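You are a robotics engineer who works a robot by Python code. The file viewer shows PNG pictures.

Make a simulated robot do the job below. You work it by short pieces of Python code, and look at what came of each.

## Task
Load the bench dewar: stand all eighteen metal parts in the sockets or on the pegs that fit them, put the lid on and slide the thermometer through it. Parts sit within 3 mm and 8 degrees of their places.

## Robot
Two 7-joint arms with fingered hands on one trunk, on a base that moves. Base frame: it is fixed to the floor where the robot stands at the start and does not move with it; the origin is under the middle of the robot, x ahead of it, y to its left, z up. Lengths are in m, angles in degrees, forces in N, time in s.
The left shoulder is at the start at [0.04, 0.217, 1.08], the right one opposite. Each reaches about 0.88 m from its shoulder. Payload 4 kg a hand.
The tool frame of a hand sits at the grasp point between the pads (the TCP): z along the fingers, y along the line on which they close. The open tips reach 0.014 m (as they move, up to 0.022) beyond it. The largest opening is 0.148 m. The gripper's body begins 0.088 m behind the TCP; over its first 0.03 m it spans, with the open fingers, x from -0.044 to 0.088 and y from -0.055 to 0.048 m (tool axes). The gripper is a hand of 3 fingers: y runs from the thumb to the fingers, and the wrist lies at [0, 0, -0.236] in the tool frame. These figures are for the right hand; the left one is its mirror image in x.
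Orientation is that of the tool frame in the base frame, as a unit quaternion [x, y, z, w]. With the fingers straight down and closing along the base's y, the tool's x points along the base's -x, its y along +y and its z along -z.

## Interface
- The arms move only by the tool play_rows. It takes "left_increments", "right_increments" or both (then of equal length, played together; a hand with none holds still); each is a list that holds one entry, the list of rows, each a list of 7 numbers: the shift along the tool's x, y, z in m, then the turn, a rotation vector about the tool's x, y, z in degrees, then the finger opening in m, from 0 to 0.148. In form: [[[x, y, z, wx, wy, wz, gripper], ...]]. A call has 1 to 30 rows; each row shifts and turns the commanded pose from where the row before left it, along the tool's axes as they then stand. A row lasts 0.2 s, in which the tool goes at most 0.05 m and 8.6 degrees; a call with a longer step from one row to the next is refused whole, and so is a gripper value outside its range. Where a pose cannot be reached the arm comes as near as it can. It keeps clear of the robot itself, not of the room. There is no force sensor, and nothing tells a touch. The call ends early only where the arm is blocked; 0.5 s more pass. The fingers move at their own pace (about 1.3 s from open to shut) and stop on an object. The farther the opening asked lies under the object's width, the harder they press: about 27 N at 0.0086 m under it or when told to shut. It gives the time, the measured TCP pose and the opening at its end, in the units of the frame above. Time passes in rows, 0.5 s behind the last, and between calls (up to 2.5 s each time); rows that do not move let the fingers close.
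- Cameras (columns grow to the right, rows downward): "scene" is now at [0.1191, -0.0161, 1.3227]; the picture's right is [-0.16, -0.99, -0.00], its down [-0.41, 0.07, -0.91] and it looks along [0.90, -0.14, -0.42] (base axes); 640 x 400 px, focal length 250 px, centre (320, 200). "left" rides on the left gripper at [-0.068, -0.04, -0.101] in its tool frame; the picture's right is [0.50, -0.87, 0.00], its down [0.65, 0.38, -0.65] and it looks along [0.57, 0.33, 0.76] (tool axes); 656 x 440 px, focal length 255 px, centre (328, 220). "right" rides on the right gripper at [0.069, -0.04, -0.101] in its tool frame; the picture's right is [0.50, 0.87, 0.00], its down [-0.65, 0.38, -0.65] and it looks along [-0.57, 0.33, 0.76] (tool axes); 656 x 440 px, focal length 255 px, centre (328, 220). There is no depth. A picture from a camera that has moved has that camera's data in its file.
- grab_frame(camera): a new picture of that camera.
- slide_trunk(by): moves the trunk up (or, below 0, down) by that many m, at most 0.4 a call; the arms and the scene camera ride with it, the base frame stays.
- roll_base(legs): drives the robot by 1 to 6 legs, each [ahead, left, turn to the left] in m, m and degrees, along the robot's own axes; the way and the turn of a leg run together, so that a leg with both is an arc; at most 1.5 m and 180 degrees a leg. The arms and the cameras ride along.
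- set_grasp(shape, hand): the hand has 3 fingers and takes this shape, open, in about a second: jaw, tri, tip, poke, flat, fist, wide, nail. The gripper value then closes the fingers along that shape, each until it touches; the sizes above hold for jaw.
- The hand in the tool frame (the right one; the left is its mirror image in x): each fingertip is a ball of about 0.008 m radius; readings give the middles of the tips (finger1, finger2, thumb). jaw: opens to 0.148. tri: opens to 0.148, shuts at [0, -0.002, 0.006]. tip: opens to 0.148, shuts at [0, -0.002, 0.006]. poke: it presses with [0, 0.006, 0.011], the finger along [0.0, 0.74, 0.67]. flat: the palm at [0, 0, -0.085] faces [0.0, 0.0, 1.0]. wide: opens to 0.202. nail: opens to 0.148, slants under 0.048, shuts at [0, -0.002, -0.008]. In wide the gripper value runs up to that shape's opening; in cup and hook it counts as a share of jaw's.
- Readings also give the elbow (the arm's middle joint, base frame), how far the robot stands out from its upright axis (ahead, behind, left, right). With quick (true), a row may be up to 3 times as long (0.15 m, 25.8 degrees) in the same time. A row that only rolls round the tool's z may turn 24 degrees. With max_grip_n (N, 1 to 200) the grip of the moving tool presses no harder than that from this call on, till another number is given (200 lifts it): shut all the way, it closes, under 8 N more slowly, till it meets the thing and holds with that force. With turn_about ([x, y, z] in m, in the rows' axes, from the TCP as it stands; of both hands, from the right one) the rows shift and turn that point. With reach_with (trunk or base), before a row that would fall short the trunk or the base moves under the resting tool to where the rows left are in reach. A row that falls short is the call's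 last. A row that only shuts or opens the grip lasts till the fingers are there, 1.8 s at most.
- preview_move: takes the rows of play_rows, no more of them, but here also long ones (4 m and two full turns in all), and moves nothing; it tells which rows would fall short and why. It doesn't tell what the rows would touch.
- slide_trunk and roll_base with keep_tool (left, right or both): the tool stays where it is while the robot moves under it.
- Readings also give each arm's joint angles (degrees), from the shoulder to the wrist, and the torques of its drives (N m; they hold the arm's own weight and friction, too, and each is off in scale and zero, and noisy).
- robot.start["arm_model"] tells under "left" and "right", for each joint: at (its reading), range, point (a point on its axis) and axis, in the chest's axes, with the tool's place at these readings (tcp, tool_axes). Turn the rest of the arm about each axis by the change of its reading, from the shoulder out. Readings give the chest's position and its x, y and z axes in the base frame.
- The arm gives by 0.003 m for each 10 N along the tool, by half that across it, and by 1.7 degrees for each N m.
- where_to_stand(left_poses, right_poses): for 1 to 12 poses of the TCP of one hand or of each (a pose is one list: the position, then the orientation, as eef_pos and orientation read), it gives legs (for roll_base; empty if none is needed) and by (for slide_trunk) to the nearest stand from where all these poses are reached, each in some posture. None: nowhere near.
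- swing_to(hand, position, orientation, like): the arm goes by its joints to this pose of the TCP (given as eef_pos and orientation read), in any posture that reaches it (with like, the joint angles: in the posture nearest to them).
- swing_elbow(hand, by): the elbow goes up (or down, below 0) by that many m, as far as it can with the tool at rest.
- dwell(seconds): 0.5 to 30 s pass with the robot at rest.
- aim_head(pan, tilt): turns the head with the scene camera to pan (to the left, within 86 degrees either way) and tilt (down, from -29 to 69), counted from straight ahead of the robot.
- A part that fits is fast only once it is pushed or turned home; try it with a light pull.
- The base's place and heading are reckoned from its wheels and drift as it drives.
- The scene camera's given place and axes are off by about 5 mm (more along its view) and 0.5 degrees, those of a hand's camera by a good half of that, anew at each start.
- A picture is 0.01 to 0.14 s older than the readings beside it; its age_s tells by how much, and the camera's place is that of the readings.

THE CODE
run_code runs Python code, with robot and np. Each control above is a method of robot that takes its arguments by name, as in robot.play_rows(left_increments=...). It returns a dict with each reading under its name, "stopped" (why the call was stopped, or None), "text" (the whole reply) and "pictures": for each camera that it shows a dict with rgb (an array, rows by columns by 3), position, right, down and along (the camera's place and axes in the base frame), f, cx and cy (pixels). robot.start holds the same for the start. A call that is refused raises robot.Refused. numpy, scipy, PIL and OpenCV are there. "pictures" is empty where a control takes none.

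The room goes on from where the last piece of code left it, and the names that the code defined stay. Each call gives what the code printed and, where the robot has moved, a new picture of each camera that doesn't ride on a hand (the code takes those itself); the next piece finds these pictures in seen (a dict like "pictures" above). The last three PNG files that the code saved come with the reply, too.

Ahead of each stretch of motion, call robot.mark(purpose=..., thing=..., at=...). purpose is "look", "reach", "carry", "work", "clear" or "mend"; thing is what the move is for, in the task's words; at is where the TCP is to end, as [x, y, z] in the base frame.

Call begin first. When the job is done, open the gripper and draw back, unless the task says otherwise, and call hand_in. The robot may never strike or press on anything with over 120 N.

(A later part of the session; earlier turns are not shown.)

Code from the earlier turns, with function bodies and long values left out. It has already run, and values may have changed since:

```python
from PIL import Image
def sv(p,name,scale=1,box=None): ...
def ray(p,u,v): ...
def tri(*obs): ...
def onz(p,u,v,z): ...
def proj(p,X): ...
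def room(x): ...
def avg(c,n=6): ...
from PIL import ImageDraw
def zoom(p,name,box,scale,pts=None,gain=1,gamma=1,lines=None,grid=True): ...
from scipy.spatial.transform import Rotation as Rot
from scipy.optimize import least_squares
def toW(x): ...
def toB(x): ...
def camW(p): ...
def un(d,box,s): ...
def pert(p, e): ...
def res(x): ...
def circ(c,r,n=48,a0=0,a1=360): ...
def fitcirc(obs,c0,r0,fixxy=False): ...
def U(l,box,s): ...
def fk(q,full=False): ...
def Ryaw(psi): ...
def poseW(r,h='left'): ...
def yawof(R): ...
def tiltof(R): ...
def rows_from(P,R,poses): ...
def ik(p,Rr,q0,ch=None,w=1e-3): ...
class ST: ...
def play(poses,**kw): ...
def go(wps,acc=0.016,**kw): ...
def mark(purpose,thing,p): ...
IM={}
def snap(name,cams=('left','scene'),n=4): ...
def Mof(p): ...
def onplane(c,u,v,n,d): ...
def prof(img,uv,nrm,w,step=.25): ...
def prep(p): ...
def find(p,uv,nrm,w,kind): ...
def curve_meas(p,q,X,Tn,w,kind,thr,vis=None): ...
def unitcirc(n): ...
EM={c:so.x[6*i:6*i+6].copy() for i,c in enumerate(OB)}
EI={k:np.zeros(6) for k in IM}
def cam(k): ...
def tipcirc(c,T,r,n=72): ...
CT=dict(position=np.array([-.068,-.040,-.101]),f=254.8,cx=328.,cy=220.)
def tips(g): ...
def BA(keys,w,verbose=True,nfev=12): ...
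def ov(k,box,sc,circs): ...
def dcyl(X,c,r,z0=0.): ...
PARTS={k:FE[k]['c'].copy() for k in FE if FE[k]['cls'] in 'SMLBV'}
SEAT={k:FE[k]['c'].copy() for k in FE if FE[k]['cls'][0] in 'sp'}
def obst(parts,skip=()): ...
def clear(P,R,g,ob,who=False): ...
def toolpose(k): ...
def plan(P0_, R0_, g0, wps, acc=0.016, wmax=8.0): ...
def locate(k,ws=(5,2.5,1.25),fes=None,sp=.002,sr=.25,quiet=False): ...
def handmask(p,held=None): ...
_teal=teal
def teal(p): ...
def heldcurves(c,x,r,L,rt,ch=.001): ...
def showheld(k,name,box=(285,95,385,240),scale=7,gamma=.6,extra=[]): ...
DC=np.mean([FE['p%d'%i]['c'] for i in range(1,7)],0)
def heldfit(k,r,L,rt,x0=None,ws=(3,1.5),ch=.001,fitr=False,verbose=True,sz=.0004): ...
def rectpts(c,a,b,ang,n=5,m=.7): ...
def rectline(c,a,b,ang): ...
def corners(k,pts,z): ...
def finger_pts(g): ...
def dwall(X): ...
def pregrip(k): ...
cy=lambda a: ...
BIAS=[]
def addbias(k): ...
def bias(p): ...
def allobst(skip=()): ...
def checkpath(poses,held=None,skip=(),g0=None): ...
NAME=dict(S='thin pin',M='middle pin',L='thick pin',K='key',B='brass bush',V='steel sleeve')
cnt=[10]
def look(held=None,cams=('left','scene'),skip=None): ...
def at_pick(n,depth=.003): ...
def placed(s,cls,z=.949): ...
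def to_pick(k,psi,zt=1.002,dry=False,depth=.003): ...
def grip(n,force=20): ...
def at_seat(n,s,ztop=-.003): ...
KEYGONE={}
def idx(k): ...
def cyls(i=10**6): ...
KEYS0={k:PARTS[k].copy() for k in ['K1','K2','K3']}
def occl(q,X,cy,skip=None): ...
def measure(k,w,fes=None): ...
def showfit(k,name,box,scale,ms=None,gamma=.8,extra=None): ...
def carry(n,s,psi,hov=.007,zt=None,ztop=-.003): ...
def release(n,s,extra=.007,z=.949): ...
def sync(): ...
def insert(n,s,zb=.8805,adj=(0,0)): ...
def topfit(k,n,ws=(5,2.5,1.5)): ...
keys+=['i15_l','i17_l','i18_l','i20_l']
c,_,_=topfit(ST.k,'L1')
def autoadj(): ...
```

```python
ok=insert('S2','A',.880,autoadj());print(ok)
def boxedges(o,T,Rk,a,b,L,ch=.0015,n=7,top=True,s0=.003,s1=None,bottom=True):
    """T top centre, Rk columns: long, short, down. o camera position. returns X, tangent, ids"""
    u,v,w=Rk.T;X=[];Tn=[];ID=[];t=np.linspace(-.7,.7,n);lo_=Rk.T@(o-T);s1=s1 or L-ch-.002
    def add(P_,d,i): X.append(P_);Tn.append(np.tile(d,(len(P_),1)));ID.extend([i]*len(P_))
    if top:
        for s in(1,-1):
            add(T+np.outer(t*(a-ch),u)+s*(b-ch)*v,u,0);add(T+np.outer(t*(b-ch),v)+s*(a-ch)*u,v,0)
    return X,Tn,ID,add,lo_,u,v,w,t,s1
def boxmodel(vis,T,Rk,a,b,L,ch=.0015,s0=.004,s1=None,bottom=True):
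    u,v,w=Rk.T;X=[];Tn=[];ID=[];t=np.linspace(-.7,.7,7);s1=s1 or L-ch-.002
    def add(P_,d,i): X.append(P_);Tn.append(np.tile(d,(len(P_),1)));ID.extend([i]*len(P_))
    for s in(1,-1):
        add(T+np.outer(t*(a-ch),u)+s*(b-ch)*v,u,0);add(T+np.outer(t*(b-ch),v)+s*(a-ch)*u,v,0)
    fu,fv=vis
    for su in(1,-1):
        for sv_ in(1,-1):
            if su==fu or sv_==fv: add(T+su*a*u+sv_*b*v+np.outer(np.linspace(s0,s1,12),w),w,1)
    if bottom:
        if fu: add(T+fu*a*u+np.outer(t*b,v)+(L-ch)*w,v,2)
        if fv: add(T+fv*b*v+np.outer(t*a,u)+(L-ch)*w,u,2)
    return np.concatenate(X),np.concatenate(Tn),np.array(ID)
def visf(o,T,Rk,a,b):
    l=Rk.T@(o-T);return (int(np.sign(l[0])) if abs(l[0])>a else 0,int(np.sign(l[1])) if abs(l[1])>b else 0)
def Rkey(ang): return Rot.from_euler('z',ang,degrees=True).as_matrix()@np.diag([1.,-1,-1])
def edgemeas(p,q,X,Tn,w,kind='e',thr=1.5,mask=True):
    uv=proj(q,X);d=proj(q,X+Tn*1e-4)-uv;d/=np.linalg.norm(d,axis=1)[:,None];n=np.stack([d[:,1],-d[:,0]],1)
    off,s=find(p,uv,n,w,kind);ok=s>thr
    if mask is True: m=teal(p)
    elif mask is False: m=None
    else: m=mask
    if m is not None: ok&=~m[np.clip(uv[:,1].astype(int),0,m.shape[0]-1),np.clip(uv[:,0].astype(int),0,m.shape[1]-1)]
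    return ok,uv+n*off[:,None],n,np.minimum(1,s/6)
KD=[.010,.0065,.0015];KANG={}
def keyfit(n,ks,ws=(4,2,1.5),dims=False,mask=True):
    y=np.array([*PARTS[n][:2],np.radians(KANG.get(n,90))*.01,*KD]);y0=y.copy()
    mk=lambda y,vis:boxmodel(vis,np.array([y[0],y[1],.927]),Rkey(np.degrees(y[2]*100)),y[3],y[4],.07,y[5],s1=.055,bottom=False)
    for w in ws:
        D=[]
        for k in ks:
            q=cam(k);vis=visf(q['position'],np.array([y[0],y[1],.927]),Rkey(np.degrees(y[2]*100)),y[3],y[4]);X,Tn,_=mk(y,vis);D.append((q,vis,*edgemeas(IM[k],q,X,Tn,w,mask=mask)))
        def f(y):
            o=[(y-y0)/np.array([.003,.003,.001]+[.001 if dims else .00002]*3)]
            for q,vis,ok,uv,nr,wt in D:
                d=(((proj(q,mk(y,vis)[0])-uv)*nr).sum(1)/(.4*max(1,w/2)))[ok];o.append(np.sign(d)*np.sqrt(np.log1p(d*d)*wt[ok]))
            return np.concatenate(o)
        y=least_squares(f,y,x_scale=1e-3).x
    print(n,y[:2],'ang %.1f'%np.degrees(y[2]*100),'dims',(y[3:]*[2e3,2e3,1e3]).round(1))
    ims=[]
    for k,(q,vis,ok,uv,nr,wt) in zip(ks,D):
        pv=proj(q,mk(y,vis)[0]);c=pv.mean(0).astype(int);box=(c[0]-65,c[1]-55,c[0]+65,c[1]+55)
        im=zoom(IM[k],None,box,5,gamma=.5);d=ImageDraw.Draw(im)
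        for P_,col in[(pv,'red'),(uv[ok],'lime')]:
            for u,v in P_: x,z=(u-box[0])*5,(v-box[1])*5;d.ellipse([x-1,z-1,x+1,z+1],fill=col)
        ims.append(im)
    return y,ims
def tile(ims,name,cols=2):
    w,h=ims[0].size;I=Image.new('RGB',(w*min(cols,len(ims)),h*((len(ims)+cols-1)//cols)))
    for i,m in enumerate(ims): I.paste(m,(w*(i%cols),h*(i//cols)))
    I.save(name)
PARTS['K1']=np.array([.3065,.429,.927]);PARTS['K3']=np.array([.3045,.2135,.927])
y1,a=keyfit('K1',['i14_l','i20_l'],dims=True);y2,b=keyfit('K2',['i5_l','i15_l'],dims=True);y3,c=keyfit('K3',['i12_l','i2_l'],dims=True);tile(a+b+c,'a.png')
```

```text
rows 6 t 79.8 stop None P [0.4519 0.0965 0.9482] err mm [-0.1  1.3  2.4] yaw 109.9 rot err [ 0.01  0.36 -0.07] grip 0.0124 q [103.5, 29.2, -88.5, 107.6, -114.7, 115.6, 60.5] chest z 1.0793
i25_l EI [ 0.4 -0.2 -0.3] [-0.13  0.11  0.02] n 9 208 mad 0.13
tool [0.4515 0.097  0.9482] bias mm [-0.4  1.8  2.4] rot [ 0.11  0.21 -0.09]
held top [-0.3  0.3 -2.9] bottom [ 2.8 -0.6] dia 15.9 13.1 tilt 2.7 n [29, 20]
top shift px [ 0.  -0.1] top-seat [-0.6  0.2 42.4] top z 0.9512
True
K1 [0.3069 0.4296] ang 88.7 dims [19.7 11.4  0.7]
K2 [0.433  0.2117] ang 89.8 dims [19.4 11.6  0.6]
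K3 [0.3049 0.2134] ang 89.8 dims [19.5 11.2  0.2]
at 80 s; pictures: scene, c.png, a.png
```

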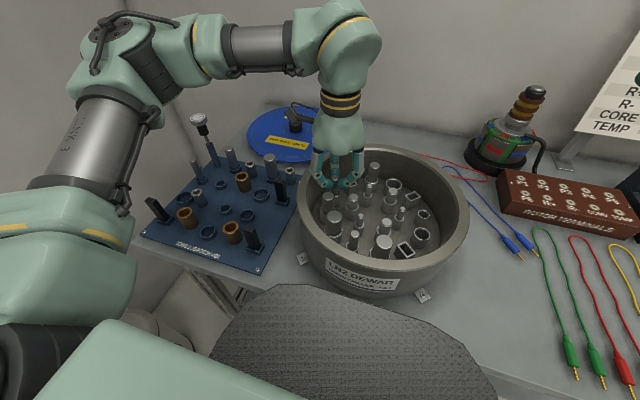

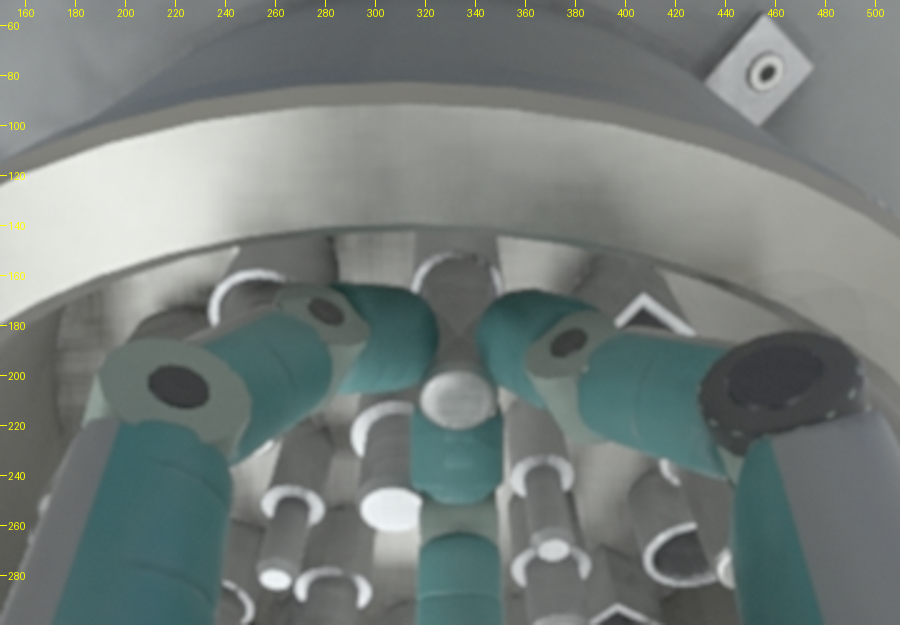

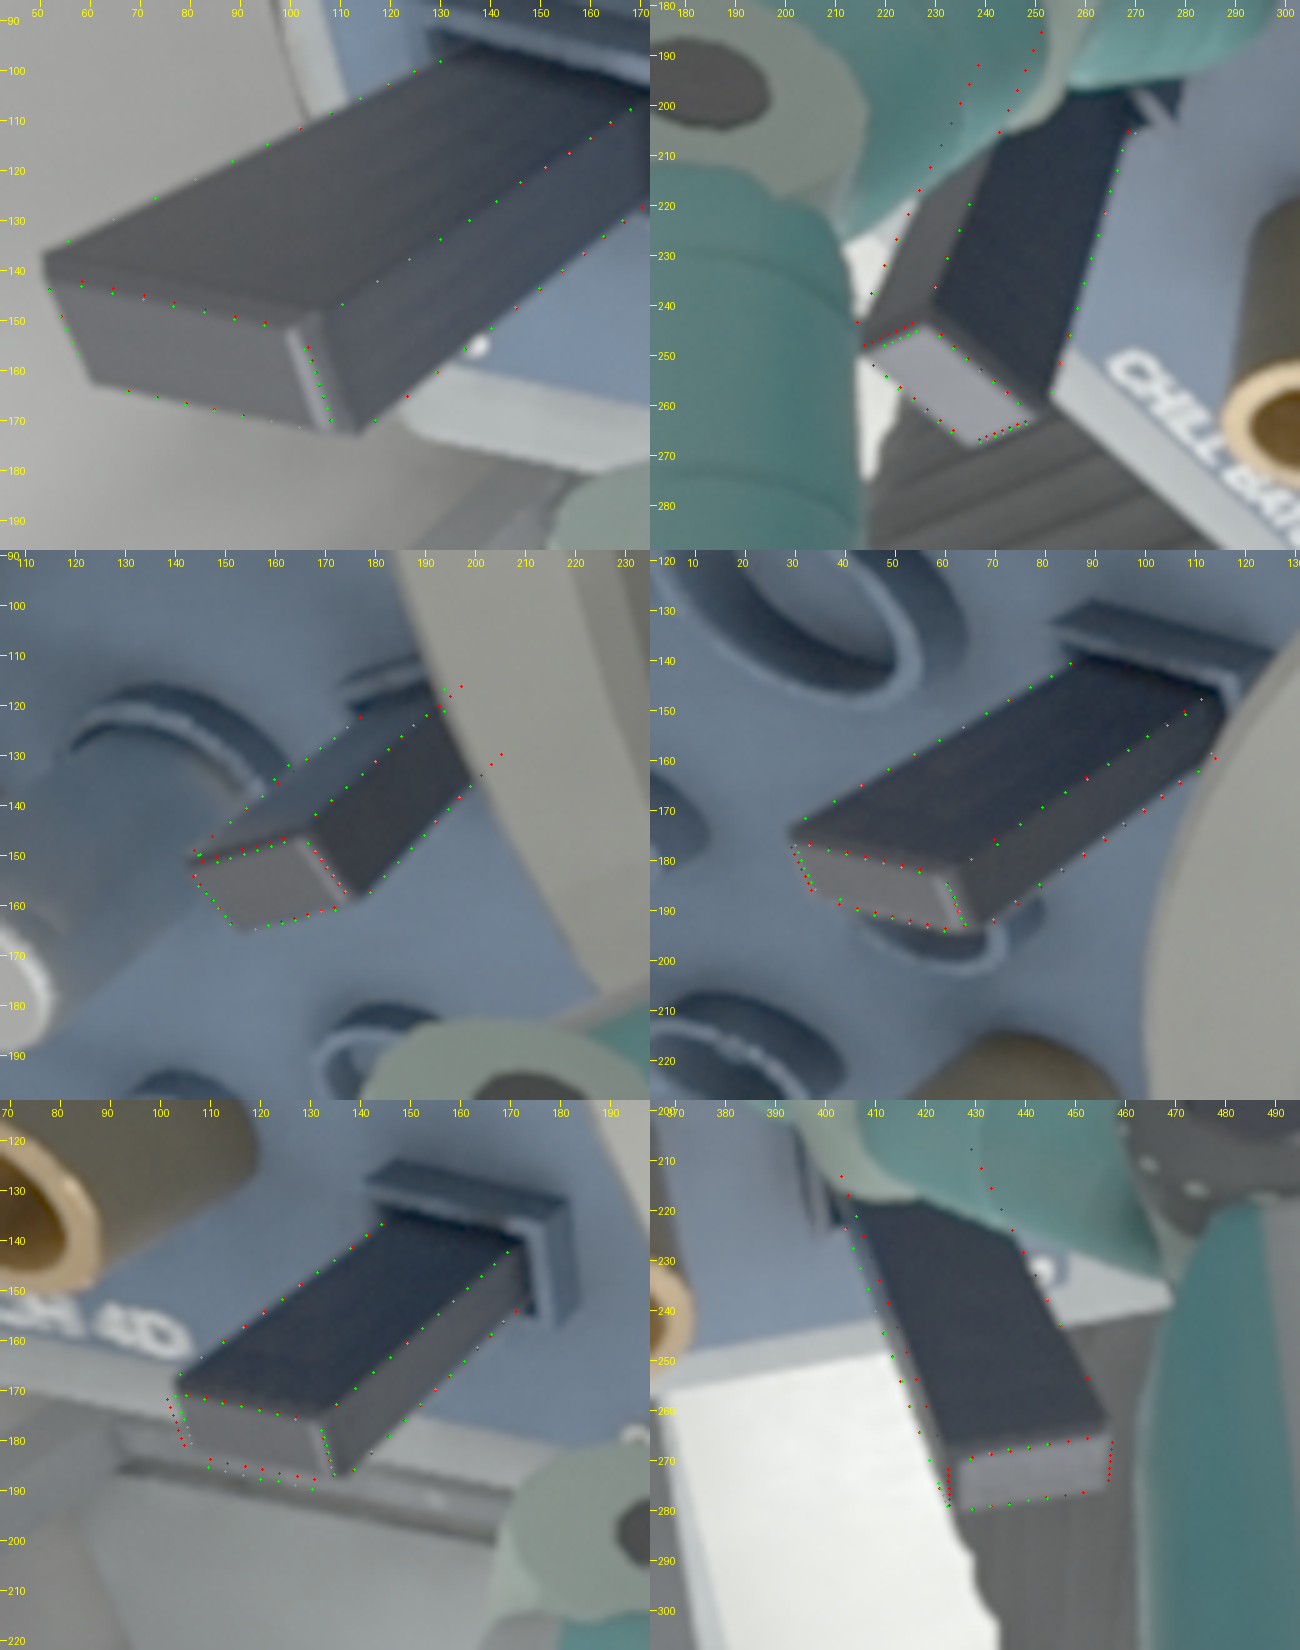

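```python
KD=[.0098,.0058,.0007]
for n,y in zip(['K1','K2','K3'],[y1,y2,y3]): PARTS[n]=np.array([y[0],y[1],.927]);KEYS0[n]=PARTS[n].copy();KANG[n]=np.degrees(y[2]*100)
SANG=dict(F=45,L=45,I=135);RD=[.0122,.0083]
def rectfit(s,ks,ws=(2.5,1.5),dims=True):
    y=np.array([*SEAT[s][:2],np.radians(SANG[s])*.01,*RD]);y0=y.copy();mk=lambda y:rectpts(np.array([y[0],y[1],SEAT['A'][2]]),y[3],y[4],np.degrees(y[2]*100))
    for w in ws:
        D=[]
        for k in ks:
            q=cam(k);X,Tn=mk(y);ok,uv,nr,wt=edgemeas(IM[k],q,X,Tn,w,'r',8);D.append((q,ok&occl(q,X,cyls(idx(k))),uv,nr))
        def f(y):
            o=[(y-y0)/np.array([.003,.003,.001]+[.001 if dims else .00002]*2)]
            for q,ok,uv,nr in D:
                d=(((proj(q,mk(y)[0])-uv)*nr).sum(1)/.3)[ok];o.append(np.sign(d)*np.sqrt(np.log1p(d*d)))
            return np.concatenate(o)
        y=least_squares(f,y,x_scale=1e-3).x
    print(s,y[:2],'ang %.1f'%np.degrees(y[2]*100),(y[3:]*2e3).round(1),[int(d[1].sum()) for d in D]);return y
for s in 'FLI':
    y=rectfit(s,['i0_l','i5_l','i7_l','i12_l','i15_l','i18_l','i21_l','i24_l']);SEAT[s]=np.array([y[0],y[1],SEAT['A'][2]]);SANG[s]=np.degrees(y[2]*100)
for s in 'ABCDEFGHIJKL':
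    d=SEAT[s]-DC;print(s,round(np.hypot(*d[:2])*1e3,1),round(np.degrees(np.arctan2(d[1],d[0]))%360,1),end='; ')
def to_pick(k,psi,zt=1.002,dry=False,depth=.003,off=(0,0,0)):
    tg=PARTS[k]+[0,0,-depth]+off;c=tg-bias(tg);g=pregrip(k);grel=ST.g
    if abs(g-grel)<.0032: g=grel if grel>=g-.001 else grel+.0032
    wps=[dict(p=[ST.P[0],ST.P[1],zt],b=.022),dict(p=[c[0],c[1],zt],R=Ryaw(psi),g=g,gat=.1,b=.045),dict(p=c+[0,0,.02],b=.01),dict(p=c,v=.02)]
    poses=plan(ST.P,ST.R,grel,wps);a,_=checkpath(poses)
    if dry: return
    assert a>-1.5
    mark('reach',NAME[k[0]],tg)
    return play(poses)
def dirv(a): return np.array([np.cos(np.radians(a)),np.sin(np.radians(a)),0])
release('S2','A');r=to_pick('K1',119.3,off=.0018*dirv(270))
k=look();ST.k=k;Pa,Ra=addbias(k);y,ims=keyfit('K1',[k]);tile(ims,'a.png');showfit(k,'b.png',(0,0,656,330),2,IM[k]['ms'])
```

```text
F [ 0.3606 -0.0577] ang 44.4 [25.2 17.4] [20, 20, 15, 8, 12, 1, 0, 13]
L [0.4932 0.0725] ang 44.8 [25.  17.1] [20, 0, 0, 0, 10, 0, 0, 13]
I [ 0.4921 -0.059 ] ang 134.3 [25.2 17.9] [0, 0, 0, 0, 0, 17, 20, 20]
A 93.1 75.1; B 93.5 104.9; C 93.7 134.6; D 93.9 164.3; E 93.6 194.1; F 93.2 223.9; G 92.7 253.9; H 92.3 284.0; I 92.2 314.3; J 92.0 344.5; K 92.0 14.8; L 92.6 45.0; rows 1 t 81.3 stop None P [0.4509 0.0986 0.9473] err mm [-1.1  3.5  1.5] yaw 109.9 rot err [ 0.01  0.36 -0.07] grip 0.0222 q [103.5, 29.3, -88.5, 107.6, -114.7, 115.6, 60.6] chest z 1.0793
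[[-0.0172, 0.0095, 0.0059], [0.0168, 0.0089, 0.0068], [-0.0007, -0.0192, 0.006]]
clear fingers [(2.9, 'inA', 0), (30.2, 'wall', 5), (2.7, 'K1', 13)] 
rows 14 t 85.3 stop None P [0.3069 0.4283 0.9239] err mm [0.3 3.6 2. ] yaw 119.1 rot err [-0.33  0.09 -0.2 ] grip 0.0308 q [120.0, 89.1, -102.9, 127.4, -125.7, 129.5, 22.1] chest z 1.0797
i26_l EI [0.5 0.6 0.9] [ 0.05  0.23 -0.11] n 7 135 mad 0.20
tool [0.3052 0.4271 0.9241] bias mm [-1.4  2.4  2.2] rot [ 0.03  0.05 -0.04]
K1 [0.3068 0.4284] ang 88.2 dims [19.6 11.6  0.7]
at 85 s; pictures: scene, a.png, b.png
```

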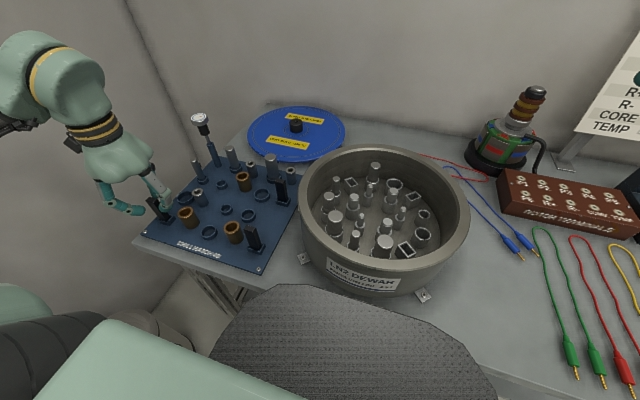

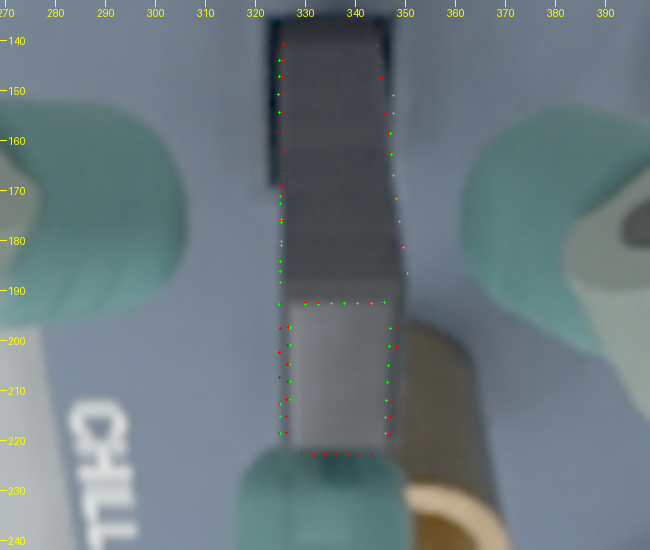

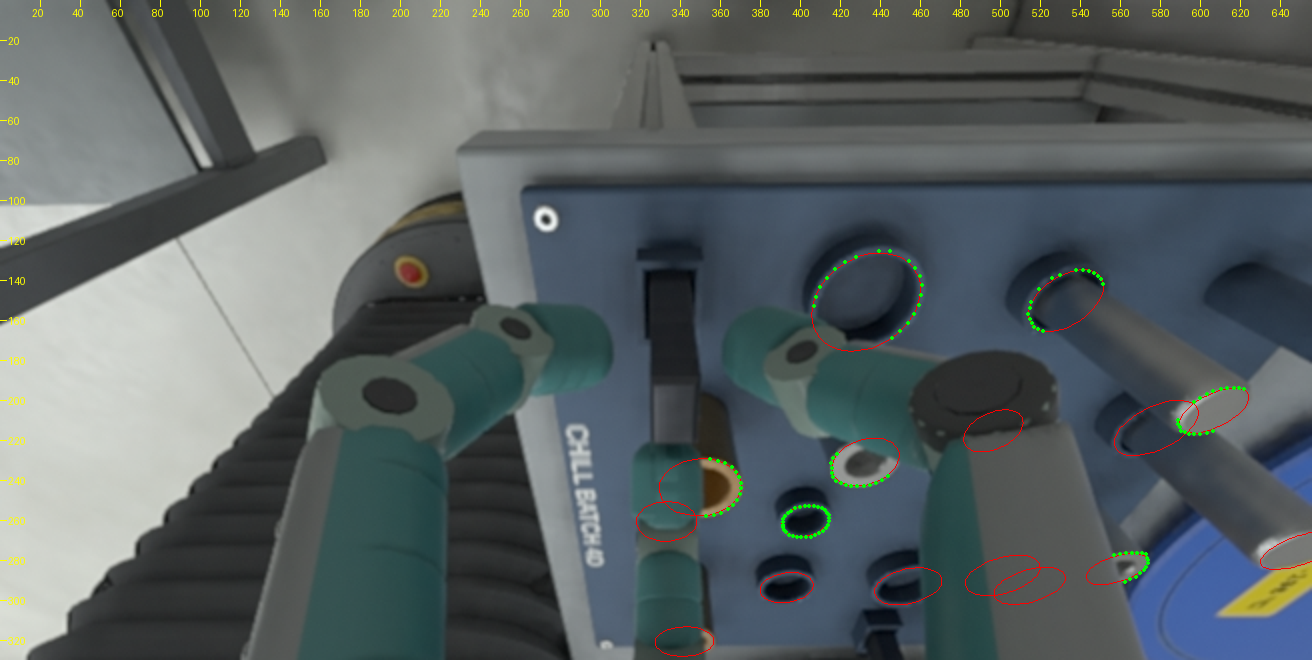

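```python
ST.corr=np.array([.3068,.4286,.924])+.0018*dirv(270)-Pa
grip('K1')
def heldkey(k,x0,ws=(4,2,1.5),sz=.0006,inholder=False,verbose=True,name='a.png'):
    """x: top xyz, bottom xy, angle of long side (tool frame, rad*.01)"""
    p=IM[k];c=pert(CT,EM['left']);x=np.array(x0,float);xp=x.copy();L=.07
    def pose(x):
        T=x[:3];w=np.array([x[3]-x[0],x[4]-x[1],L]);w/=np.linalg.norm(w);a=x[5]*100;u=np.array([np.cos(a),np.sin(a),0]);u-=w*(u@w);u/=np.linalg.norm(u);return T,np.stack([u,np.cross(w,u),w],1)
    mk=lambda x,vis:boxmodel(vis,*pose(x),KD[0],KD[1],L,KD[2],s1=.055 if inholder else None,bottom=not inholder)
    from scipy.ndimage import binary_erosion
    m=binary_erosion(_teal(p),iterations=2)
    for w in ws:
        vis=visf(c['position'],*pose(x),KD[0],KD[1]);X,Tn,ID=mk(x,vis);ok,uv,nr,wt=edgemeas(p,c,X,Tn,w,mask=m)
        def f(y):
            d=(((proj(c,mk(y,vis)[0])-uv)*nr).sum(1)/(.4*max(1,w/2)))[ok]
            return np.r_[(y-xp)/np.array([.003,.003,sz,.004,.004,.001]),np.sign(d)*np.sqrt(np.log1p(d*d)*wt[ok])]
        x=least_squares(f,x,x_scale=1e-3).x
    T,Rk=pose(x);print('key top',(x[:3]*1e3).round(1),'bottom',(x[3:5]*1e3).round(1),'ang %.1f'%np.degrees(x[5]*100),'tilt %.1f'%np.degrees(np.arccos(Rk[2,2])),int(ok.sum()))
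    box=(285,100,385,240);pv=proj(c,mk(x,vis)[0]);q=cam(k)
    ex=[proj(q,rectline(SEAT[s],.0125,.0086,SANG[s])) for s in 'FIL' if (SEAT[s]-q['position'])@q['along']>.03]
    im=zoom(p,None,box,7,gamma=.5,lines=ex);d=ImageDraw.Draw(im)
    for P_,col in[(pv,'cyan'),(uv[ok],'lime')]:
        for u,v in P_: a,b=(u-box[0])*7,(v-box[1])*7;d.ellipse([a-1.3,b-1.3,a+1.3,b+1.3],fill=col)
    im.save(name);return x,T,Rk
k=look((.012,.067));Pa,Ra=addbias(k)
e=np.array([-.866,-.5])*.0018
x,T,Rk=heldkey(k,[e[0],e[1],Pa[2]-.927,e[0],e[1],np.radians(30)*.01],inholder=True);print(Pa+Ra@T);zoom(IM[k],'b.png',(200,80,470,280),4,gamma=.6)
```

```text
rows 2 t 86.9 stop None P [0.3083 0.4276 0.9235] err mm [-0.   3.5  1.7] yaw 119.1 rot err [-0.19  0.17 -0.2 ] grip 0.0097 q [119.8, 88.6, -103.0, 127.2, -125.4, 128.9, 22.7] chest z 1.0797
[[-0.0099, 0.0084, 0.0051], [0.0074, 0.0045, 0.0044], [-0.0003, -0.0119, 0.0051]]
i27_l EI [0.4 0.9 1. ] [-0.01  0.2  -0.05] n 7 145 mad 0.30
tool [0.3075 0.4259 0.9234] bias mm [-0.9  1.7  1.6] rot [ 0.01  0.01 -0.08]
key top [-3.8 -0.9 -3.6] bottom [-1.8 -3.8] ang 28.4 tilt 2.8 23
[0.3064 0.4296 0.927 ]
at 87 s; pictures: scene, a.png, b.png
```

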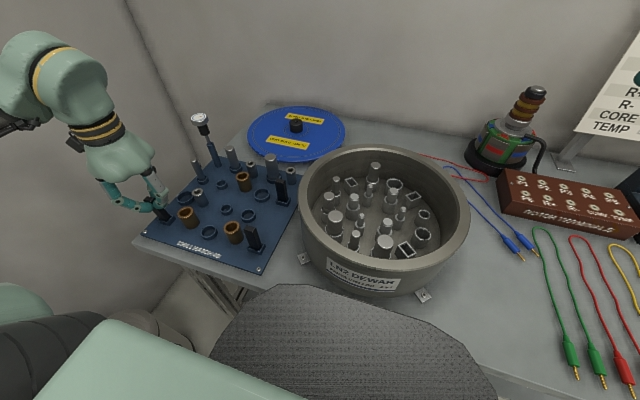

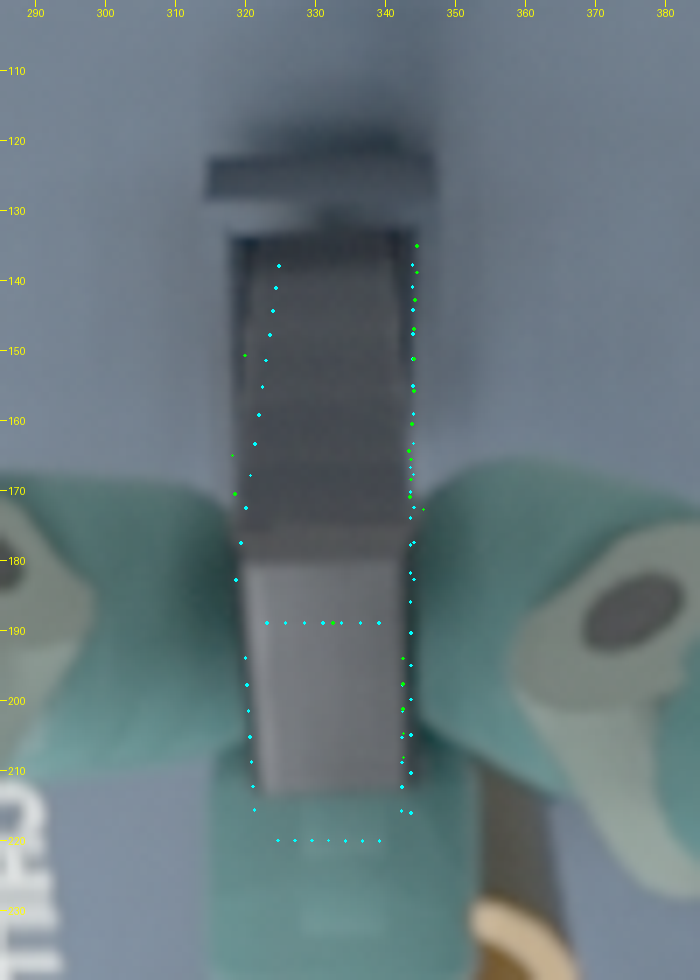

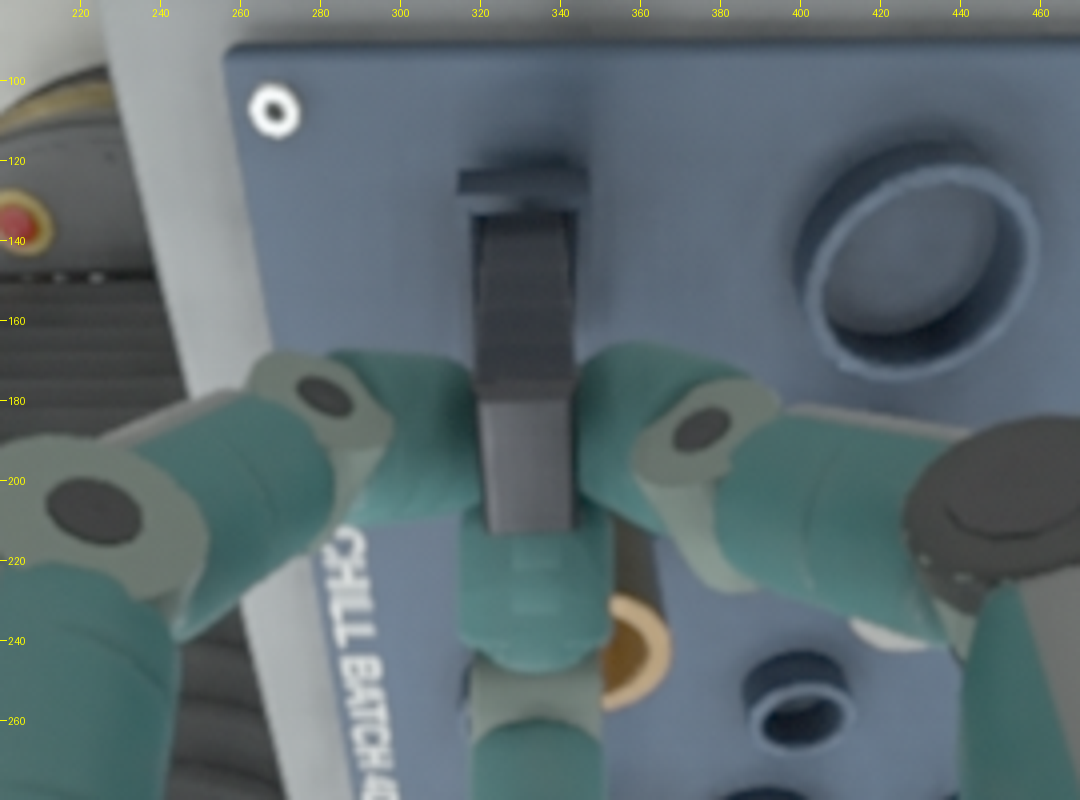

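```python
e=np.array([-.866,-.5])
x,T,Rk=heldkey(k,[*(e*.008),-.004,*(e*.0025),np.radians(29)*.01],ws=(3,2,1.5),inholder=True);print(Pa+Ra@T,Pa+Ra@(T+.07*Rk[:,2]))
print(ST.last['left_joint torques'])
```

```text
key top [-7.9 -3.1 -4.1] bottom [-5.7 -6.7] ang 26.7 tilt 3.4 31
[0.3063 0.4342 0.9275] [0.3105 0.4341 0.8577]
[5.08, -6.3, 4.67, -0.71, 0.01, 0.01, -0.08]
at 87 s; pictures: a.png
```

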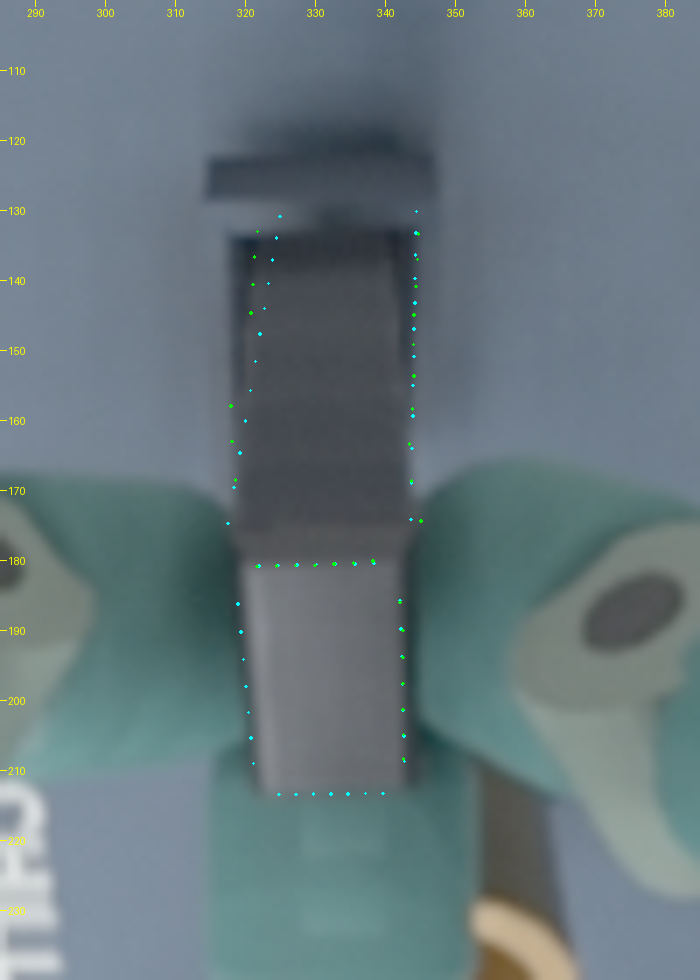

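```python
def kpose(x,L=.07):
    T=np.array(x[:3]);w=np.array([x[3]-x[0],x[4]-x[1],L]);w/=np.linalg.norm(w);a=x[5]*100;u=np.array([np.cos(a),np.sin(a),0]);u-=w*(u@w);u/=np.linalg.norm(u);return T,np.stack([u,np.cross(w,u),w],1)
def key_target(x,s,uang,zbot):
    T,Rk=kpose(x);R=Rkey(uang)@Rk.T;Tw=np.array([*SEAT[s][:2],zbot+.07]);return Tw-R@T,R
def carry_key(n,s,x,uang,hov=.011,zt=1.054):
    tg,R=key_target(x,s,uang,SEAT[s][2]+hov);c=tg-bias(tg);T,Rk=kpose(x);up=-(ST.R@Rk[:,2])
    print('yaw',yawof(R),'tilt',tiltof(R));pe,_=key_target(x,s,uang,.880);print('clear at seat',clear(pe,R,.02,allobst((n,)),True))
    p1=ST.P+up*.025
    wps=[dict(p=p1,b=.008),dict(p=[p1[0],p1[1],zt],b=.045),dict(p=[c[0],c[1],zt],R=R,b=.028),dict(p=c+[0,0,.015],b=.008,v=.035),dict(p=c,v=.016)]
    poses=plan(ST.P,ST.R,ST.g,wps);a,b=checkpath(poses,(.013,.067),(n,s));assert a>-1.5 and b>5
    mark('carry','key',pe);r=play(poses);PARTS.pop(n);KEYGONE[n]=cnt[0]+1;return r
xk=np.array([-.0079,-.0031,-.0041,-.0029,-.0012,np.radians(27.5)*.01])
r=carry_key('K1','L',xk,224.8);print(r['left_fingertips'])
k=look((.016,.067));ST.k=k;Pa,Ra=addbias(k)
x,T,Rk=heldkey(k,xk);zoom(IM[k],'b.png',(200,80,470,280),4,gamma=.6)
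zoom(IM[k[:-1]+'s'],'c.png',(310,130,410,220),9,gamma=.6)
```

```text
yaw 72.3193338390413 tilt [2.7167 3.417 ]
clear at seat (np.float64(0.007432269201765112), 'p2')
clear fingers [(20.5, 'B2', 0), (76.4, 'wall', 11), (28.5, 'inK', 18)] ('part', [(27.2, 'B2', 0), (25.5, 'wall', 12), (23.1, 'inK', 18)])
rows 17 t 91.6 stop None P [0.4873 0.0687 0.9859] err mm [-1.   4.   2.6] yaw 72.3 rot err [-0.08  0.28  0.01] grip 0.0097 q [106.8, 21.2, -87.8, 95.9, -119.4, 122.8, 15.5] chest z 1.0804
[[-0.0107, 0.007, 0.0061], [0.0074, 0.0045, 0.0044], [-0.0002, -0.0128, 0.0056]]
i28_l EI [2.2 0.4 0.6] [-0.09 -0.03 -0.05] n 10 263 mad 0.10
tool [0.4879 0.0674 0.9861] bias mm [-0.5  2.8  2.8] rot [-0.09  0.16  0.06]
key top [-7.7 -4.8 -4.1] bottom [-2.4 -1. ] ang 31.6 tilt 5.3 47
at 92 s; pictures: scene, a.png, b.png, c.png
```

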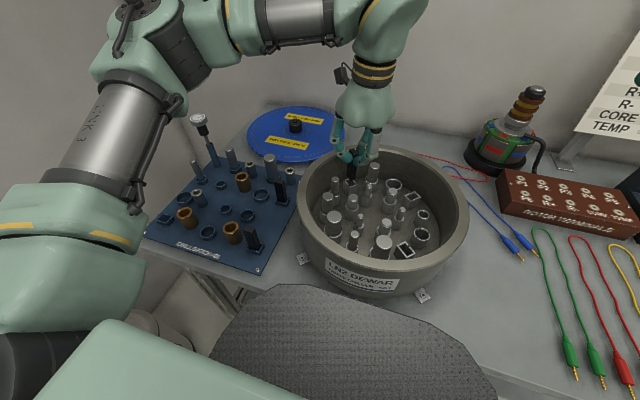

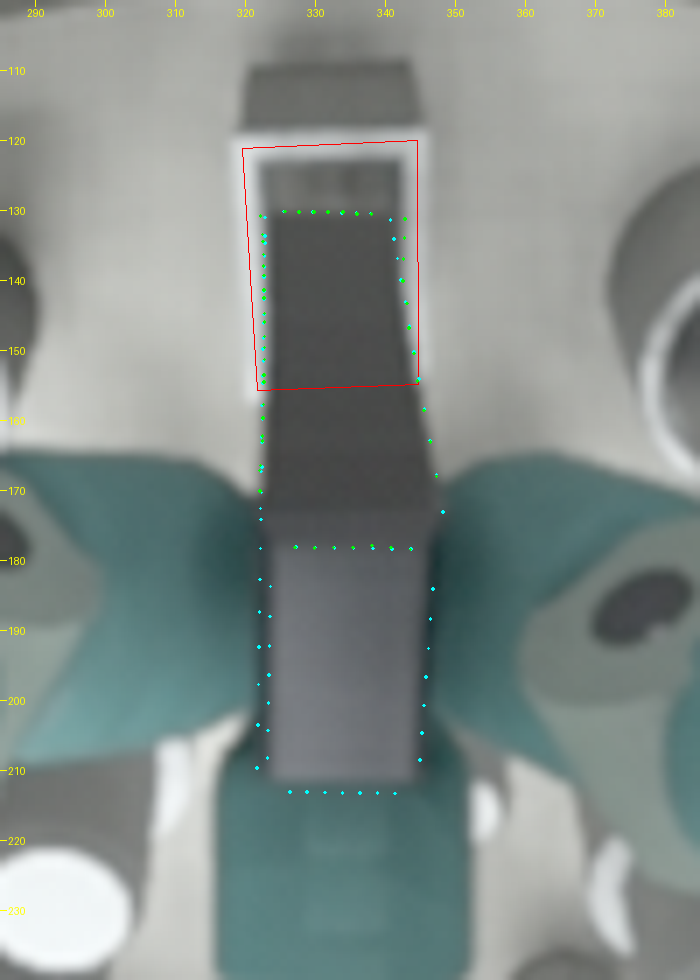

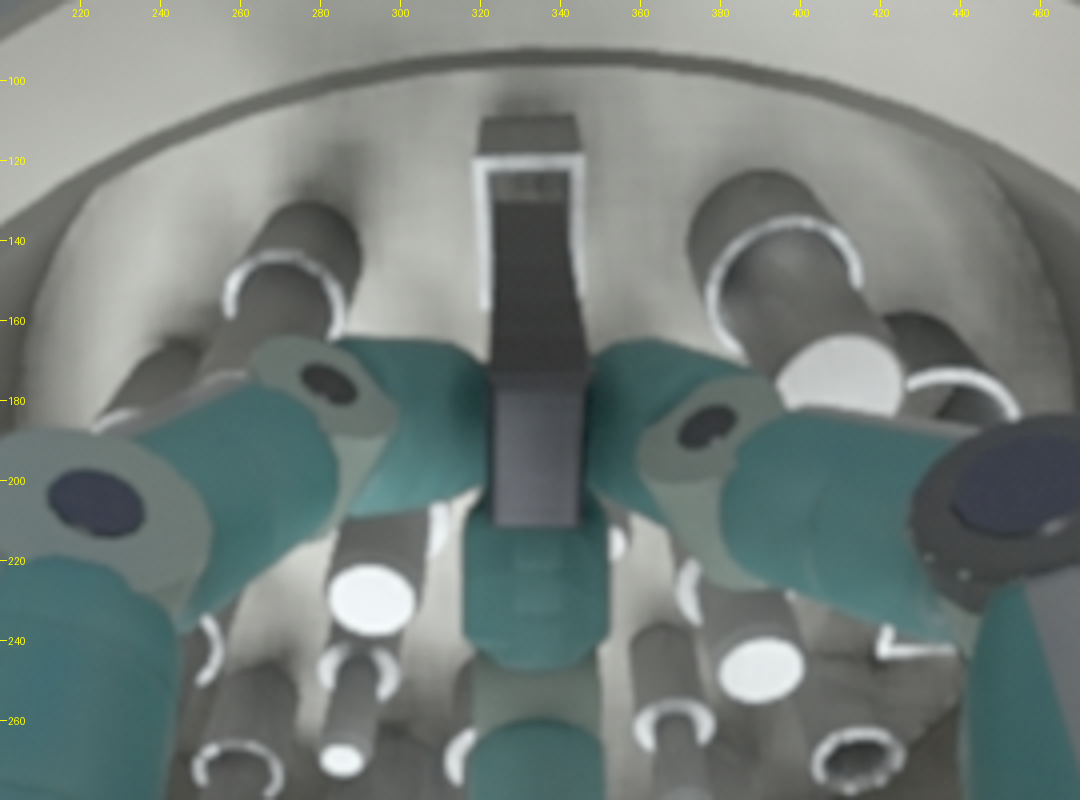

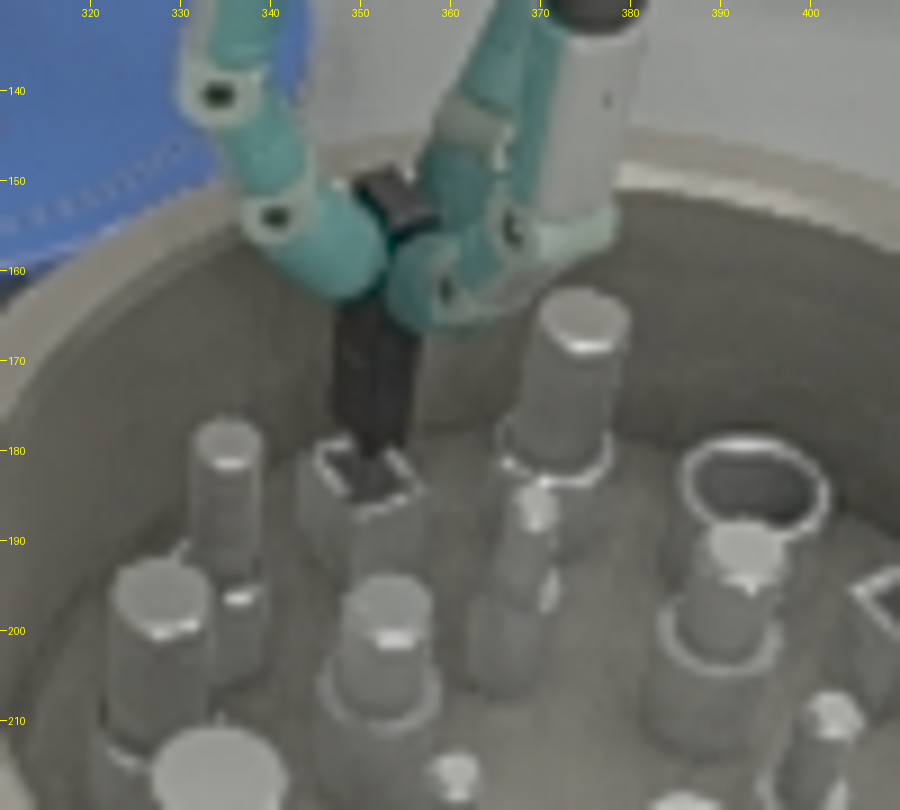

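```python
def boxmodel(vis,T,Rk,a,b,L,ch=.001,s0=.004,s1=None,bottom=True):
    u,v,w=Rk.T;X=[];Tn=[];ID=[];t=np.linspace(-.7,.7,7);s1=s1 or L-.004
    def add(P_,d,i): X.append(P_);Tn.append(np.tile(d,(len(P_),1)));ID.extend([i]*len(P_))
    for s in(1,-1):
        add(T+np.outer(t*(a-ch),u)+s*(b-ch)*v,u,0);add(T+np.outer(t*(b-ch),v)+s*(a-ch)*u,v,0)
    fu,fv=vis
    for su in(1,-1):
        for sv_ in(1,-1):
            if su==fu or sv_==fv: add(T+su*a*u+sv_*b*v+np.outer(np.linspace(s0,s1,12),w),w,1)
    if bottom:
        if fu: add(T+fu*(a-ch)*u+np.outer(t*(b-ch),v)+L*w,v,2)
        if fv: add(T+fv*(b-ch)*v+np.outer(t*(a-ch),u)+L*w,u,2)
    return np.concatenate(X),np.concatenate(Tn),np.array(ID)
KD=[.0099,.0059,.0009]
def heldkey(k,x0,ws=(4,2,1.5),sz=.0008,inholder=False,name='a.png',s0=.018):
    p=IM[k];c=pert(CT,EM['left']);x=np.array(x0,float);xp=x.copy();L=.07
    mk=lambda x,vis:boxmodel(vis,*kpose(x),KD[0],KD[1],L,KD[2],s0=s0,s1=.045 if inholder else None,bottom=not inholder)
    from scipy.ndimage import binary_erosion
    m=binary_erosion(_teal(p),iterations=2)
    for w in ws:
        vis=visf(c['position'],*kpose(x),KD[0],KD[1]);X,Tn,ID=mk(x,vis);ok,uv,nr,wt=edgemeas(p,c,X,Tn,w,mask=m)
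        t=ID==0;u0=proj(c,X[t]);n0=nr[t]*np.sign(((u0-u0.mean(0))*nr[t]).sum(1))[:,None];off,s=find(p,u0,n0,w,'-')
        uv[t]=u0+n0*(off-.3)[:,None];ok[t]=s>1.2;wt[t]=np.minimum(1,s/5)
        def f(y):
            d=(((proj(c,mk(y,vis)[0])-uv)*nr).sum(1)/(.4*max(1,w/2)))[ok]
            return np.r_[(y-xp)/np.array([.003,.003,sz,.004,.004,.001]),np.sign(d)*np.sqrt(np.log1p(d*d)*wt[ok])]
        x=least_squares(f,x,x_scale=1e-3).x
    T,Rk=kpose(x);print('key top',(x[:3]*1e3).round(1),'bottom',(x[3:5]*1e3).round(1),'ang %.1f'%np.degrees(x[5]*100),'tilt %.1f'%np.degrees(np.arccos(Rk[2,2])),int(ok.sum()))
    box=(285,100,385,240);pv=proj(c,mk(x,vis)[0]);q=cam(k)
    ex=[proj(q,rectline(SEAT[s],.0125,.0086,SANG[s])) for s in 'FIL' if (SEAT[s]-q['position'])@q['along']>.03]
    im=zoom(p,None,box,7,gamma=.5,lines=ex);d=ImageDraw.Draw(im)
    for P_,col in[(pv,'cyan'),(uv[ok],'lime')]:
        for u,v in P_: a,b=(u-box[0])*7,(v-box[1])*7;d.ellipse([a-1.3,b-1.3,a+1.3,b+1.3],fill=col)
    im.save(name);return x,T,Rk
def keyrep(k,x,s):
    Pa,Ra=toolpose(k);T,Rk=kpose(x);Tw=Pa+Ra@T;Rw=Ra@Rk;Bw=Tw+.07*Rw[:,2];ang=np.degrees(np.arctan2(Rw[1,0],Rw[0,0]))
    print('bottom-seat',((Bw-SEAT[s])*1e3).round(1),'top-seat',((Tw-SEAT[s])*1e3).round(1),'ang %.1f'%ang,'vs socket %.1f'%((ang-SANG[s]+90)%180-90));return Tw,Bw,Rw
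x,T,Rk=heldkey(k,x);y=rectfit('L',[k]);y=rectfit('L',[k,'i0_l','i15_l','i24_l']);SEAT['L'][:2]=y[:2];SANG['L']=np.degrees(y[2]*100)
Tw,Bw,Rw=keyrep(k,x,'L')
ks=k[:-1]+'s';EI[ks]=np.zeros(6);locate(ks,(2,1.25));q=cam(ks)
zoom(IM[ks],'c.png',(330,135,380,200),14,gamma=.6,lines=[proj(q,rectline(Tw,.009,.005,47)),proj(q,rectline(Bw,.009,.005,47)),proj(q,rectline(SEAT['L'],.0125,.0086,SANG['L']))])
```

```text
key top [-6.3 -4.1 -1.2] bottom [-1.9 -0.8] ang 31.4 tilt 4.5 59
L [0.4934 0.0726] ang 44.8 [24.5 16.9] [7]
L [0.4932 0.0725] ang 44.8 [25. 17.] [7, 20, 10, 13]
bottom-seat [-0.9  0.6  9.1] top-seat [ 0.4 -0.3 79.1] ang -138.9 vs socket -3.7
i28_s EI [-0.2 -0.6  0.1] [-0.12  0.02 -0.04] n 20 545 mad 0.17
at 92 s; pictures: a.png, c.png
```

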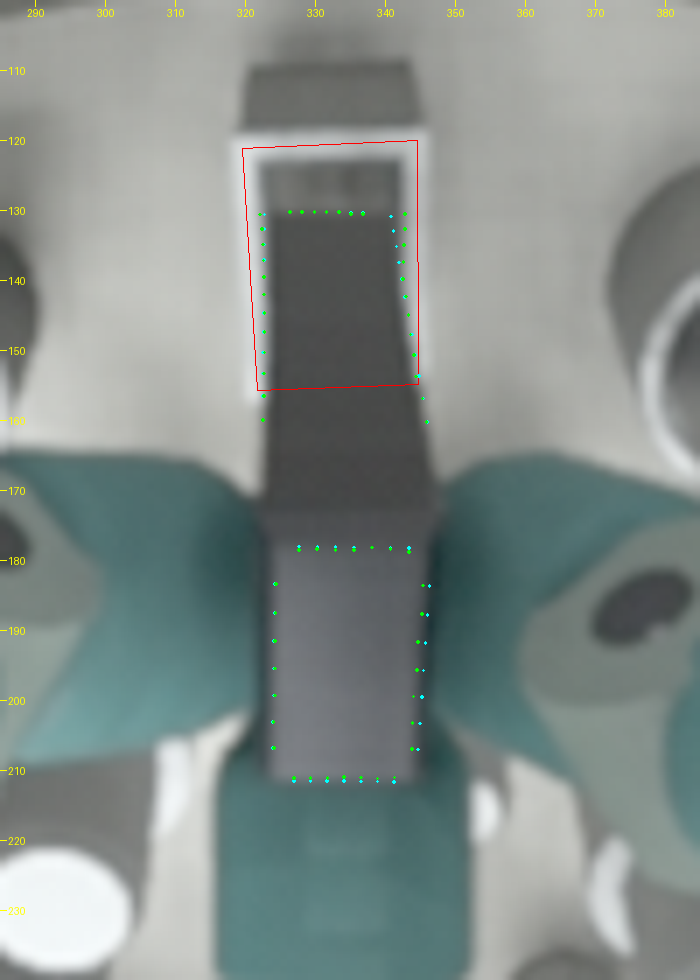

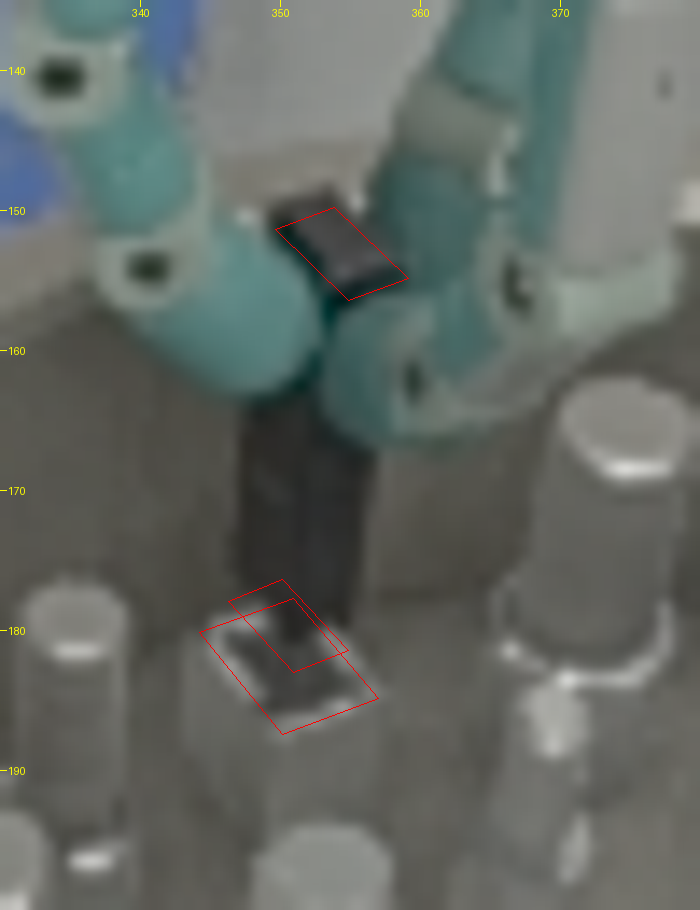

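```python
KD=[.0099,.0059,.0012]
x0=x.copy();x0[:3]=[-.0079,-.005,-.004]
x,T,Rk=heldkey(k,x0,ws=(2,1.5),sz=.0002);Tw,Bw,Rw=keyrep(k,x,'L')
def insert_key(n,s,x,k,zb=.8805):
    Pa,Ra=toolpose(k);Tw,Bw,Rw=keyrep(k,x,s);ang=np.degrees(np.arctan2(Rw[1,0],Rw[0,0]));ua=ang-((ang-SANG[s]+90)%180-90)
    adj=np.array([*autoadj(),0]);ps=[];zs=SEAT[s][2];h=Bw[2]-zs
    for z in [zs+min(h,.006),zs+.002,zs-.004,*np.linspace(zs-.004,zb,4)[1:]]:
        p,R=key_target(x,s,ua,z);ps.append((ST.P+(p-Pa)+adj,R@Ra.T@ST.R,ST.g))
    print('clear',clear(p,R,.02,allobst((n,)),True));mark('carry','key',p);r=play(ps)
    k2=look((.016,.067));addbias(k2);x2,T,Rk=heldkey(k2,x,ws=(3,1.5),sz=.0002,inholder=True,name='c.png');Tw,_,_=keyrep(k2,x2,s)
    c=pert(CT,EM['left']);sh=proj(c,x2[:3])-proj(c,x[:3]);print('shift px',sh,'top z',Tw[2]);zoom(IM[k2],'b.png',(150,50,510,300),2.5,gamma=.6)
    return np.linalg.norm(sh)<2.5 and r['stopped'] is None
assert np.linalg.norm((Bw-SEAT['L'])[:2])<.003
print(insert_key('K1','L',x,k))
```

```text
key top [-8.  -4.8 -3.8] bottom [-3.  -1.5] ang 31.6 tilt 4.9 59
bottom-seat [-0.1  1.3 11.8] top-seat [ 1.5  0.9 81.8] ang -139.2 vs socket -4.0
bottom-seat [-0.1  1.3 11.8] top-seat [ 1.5  0.9 81.8] ang -139.2 vs socket -4.0
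clear (np.float64(0.006514606026971525), 'p2')
rows 6 t 93.3 stop None P [0.486  0.0675 0.9437] err mm [-1.4  4.1  0.5] yaw 76.3 rot err [ 0.15  0.33 -0.03] grip 0.0099 q [102.0, 21.7, -88.0, 99.8, -122.9, 119.7, 23.9] chest z 1.0804
i29_l EI [1.7 0.1 0.1] [-0.12  0.12  0.06] n 10 240 mad 0.10
tool [0.4864 0.0663 0.945 ] bias mm [-1.   2.9  1.8] rot [ 0.02  0.33 -0.01]
key top [-8.2 -4.9 -3.8] bottom [-6.3 -2.4] ang 31.5 tilt 2.6 53
bottom-seat [  0.9   3.4 -29.1] top-seat [-0.4  0.5 40.9] ang -135.1 vs socket 0.1
shift px [-0.0507 -0.2774] top z 0.9496149969158554
True
at 93 s; pictures: scene, a.png, c.png, b.png
```

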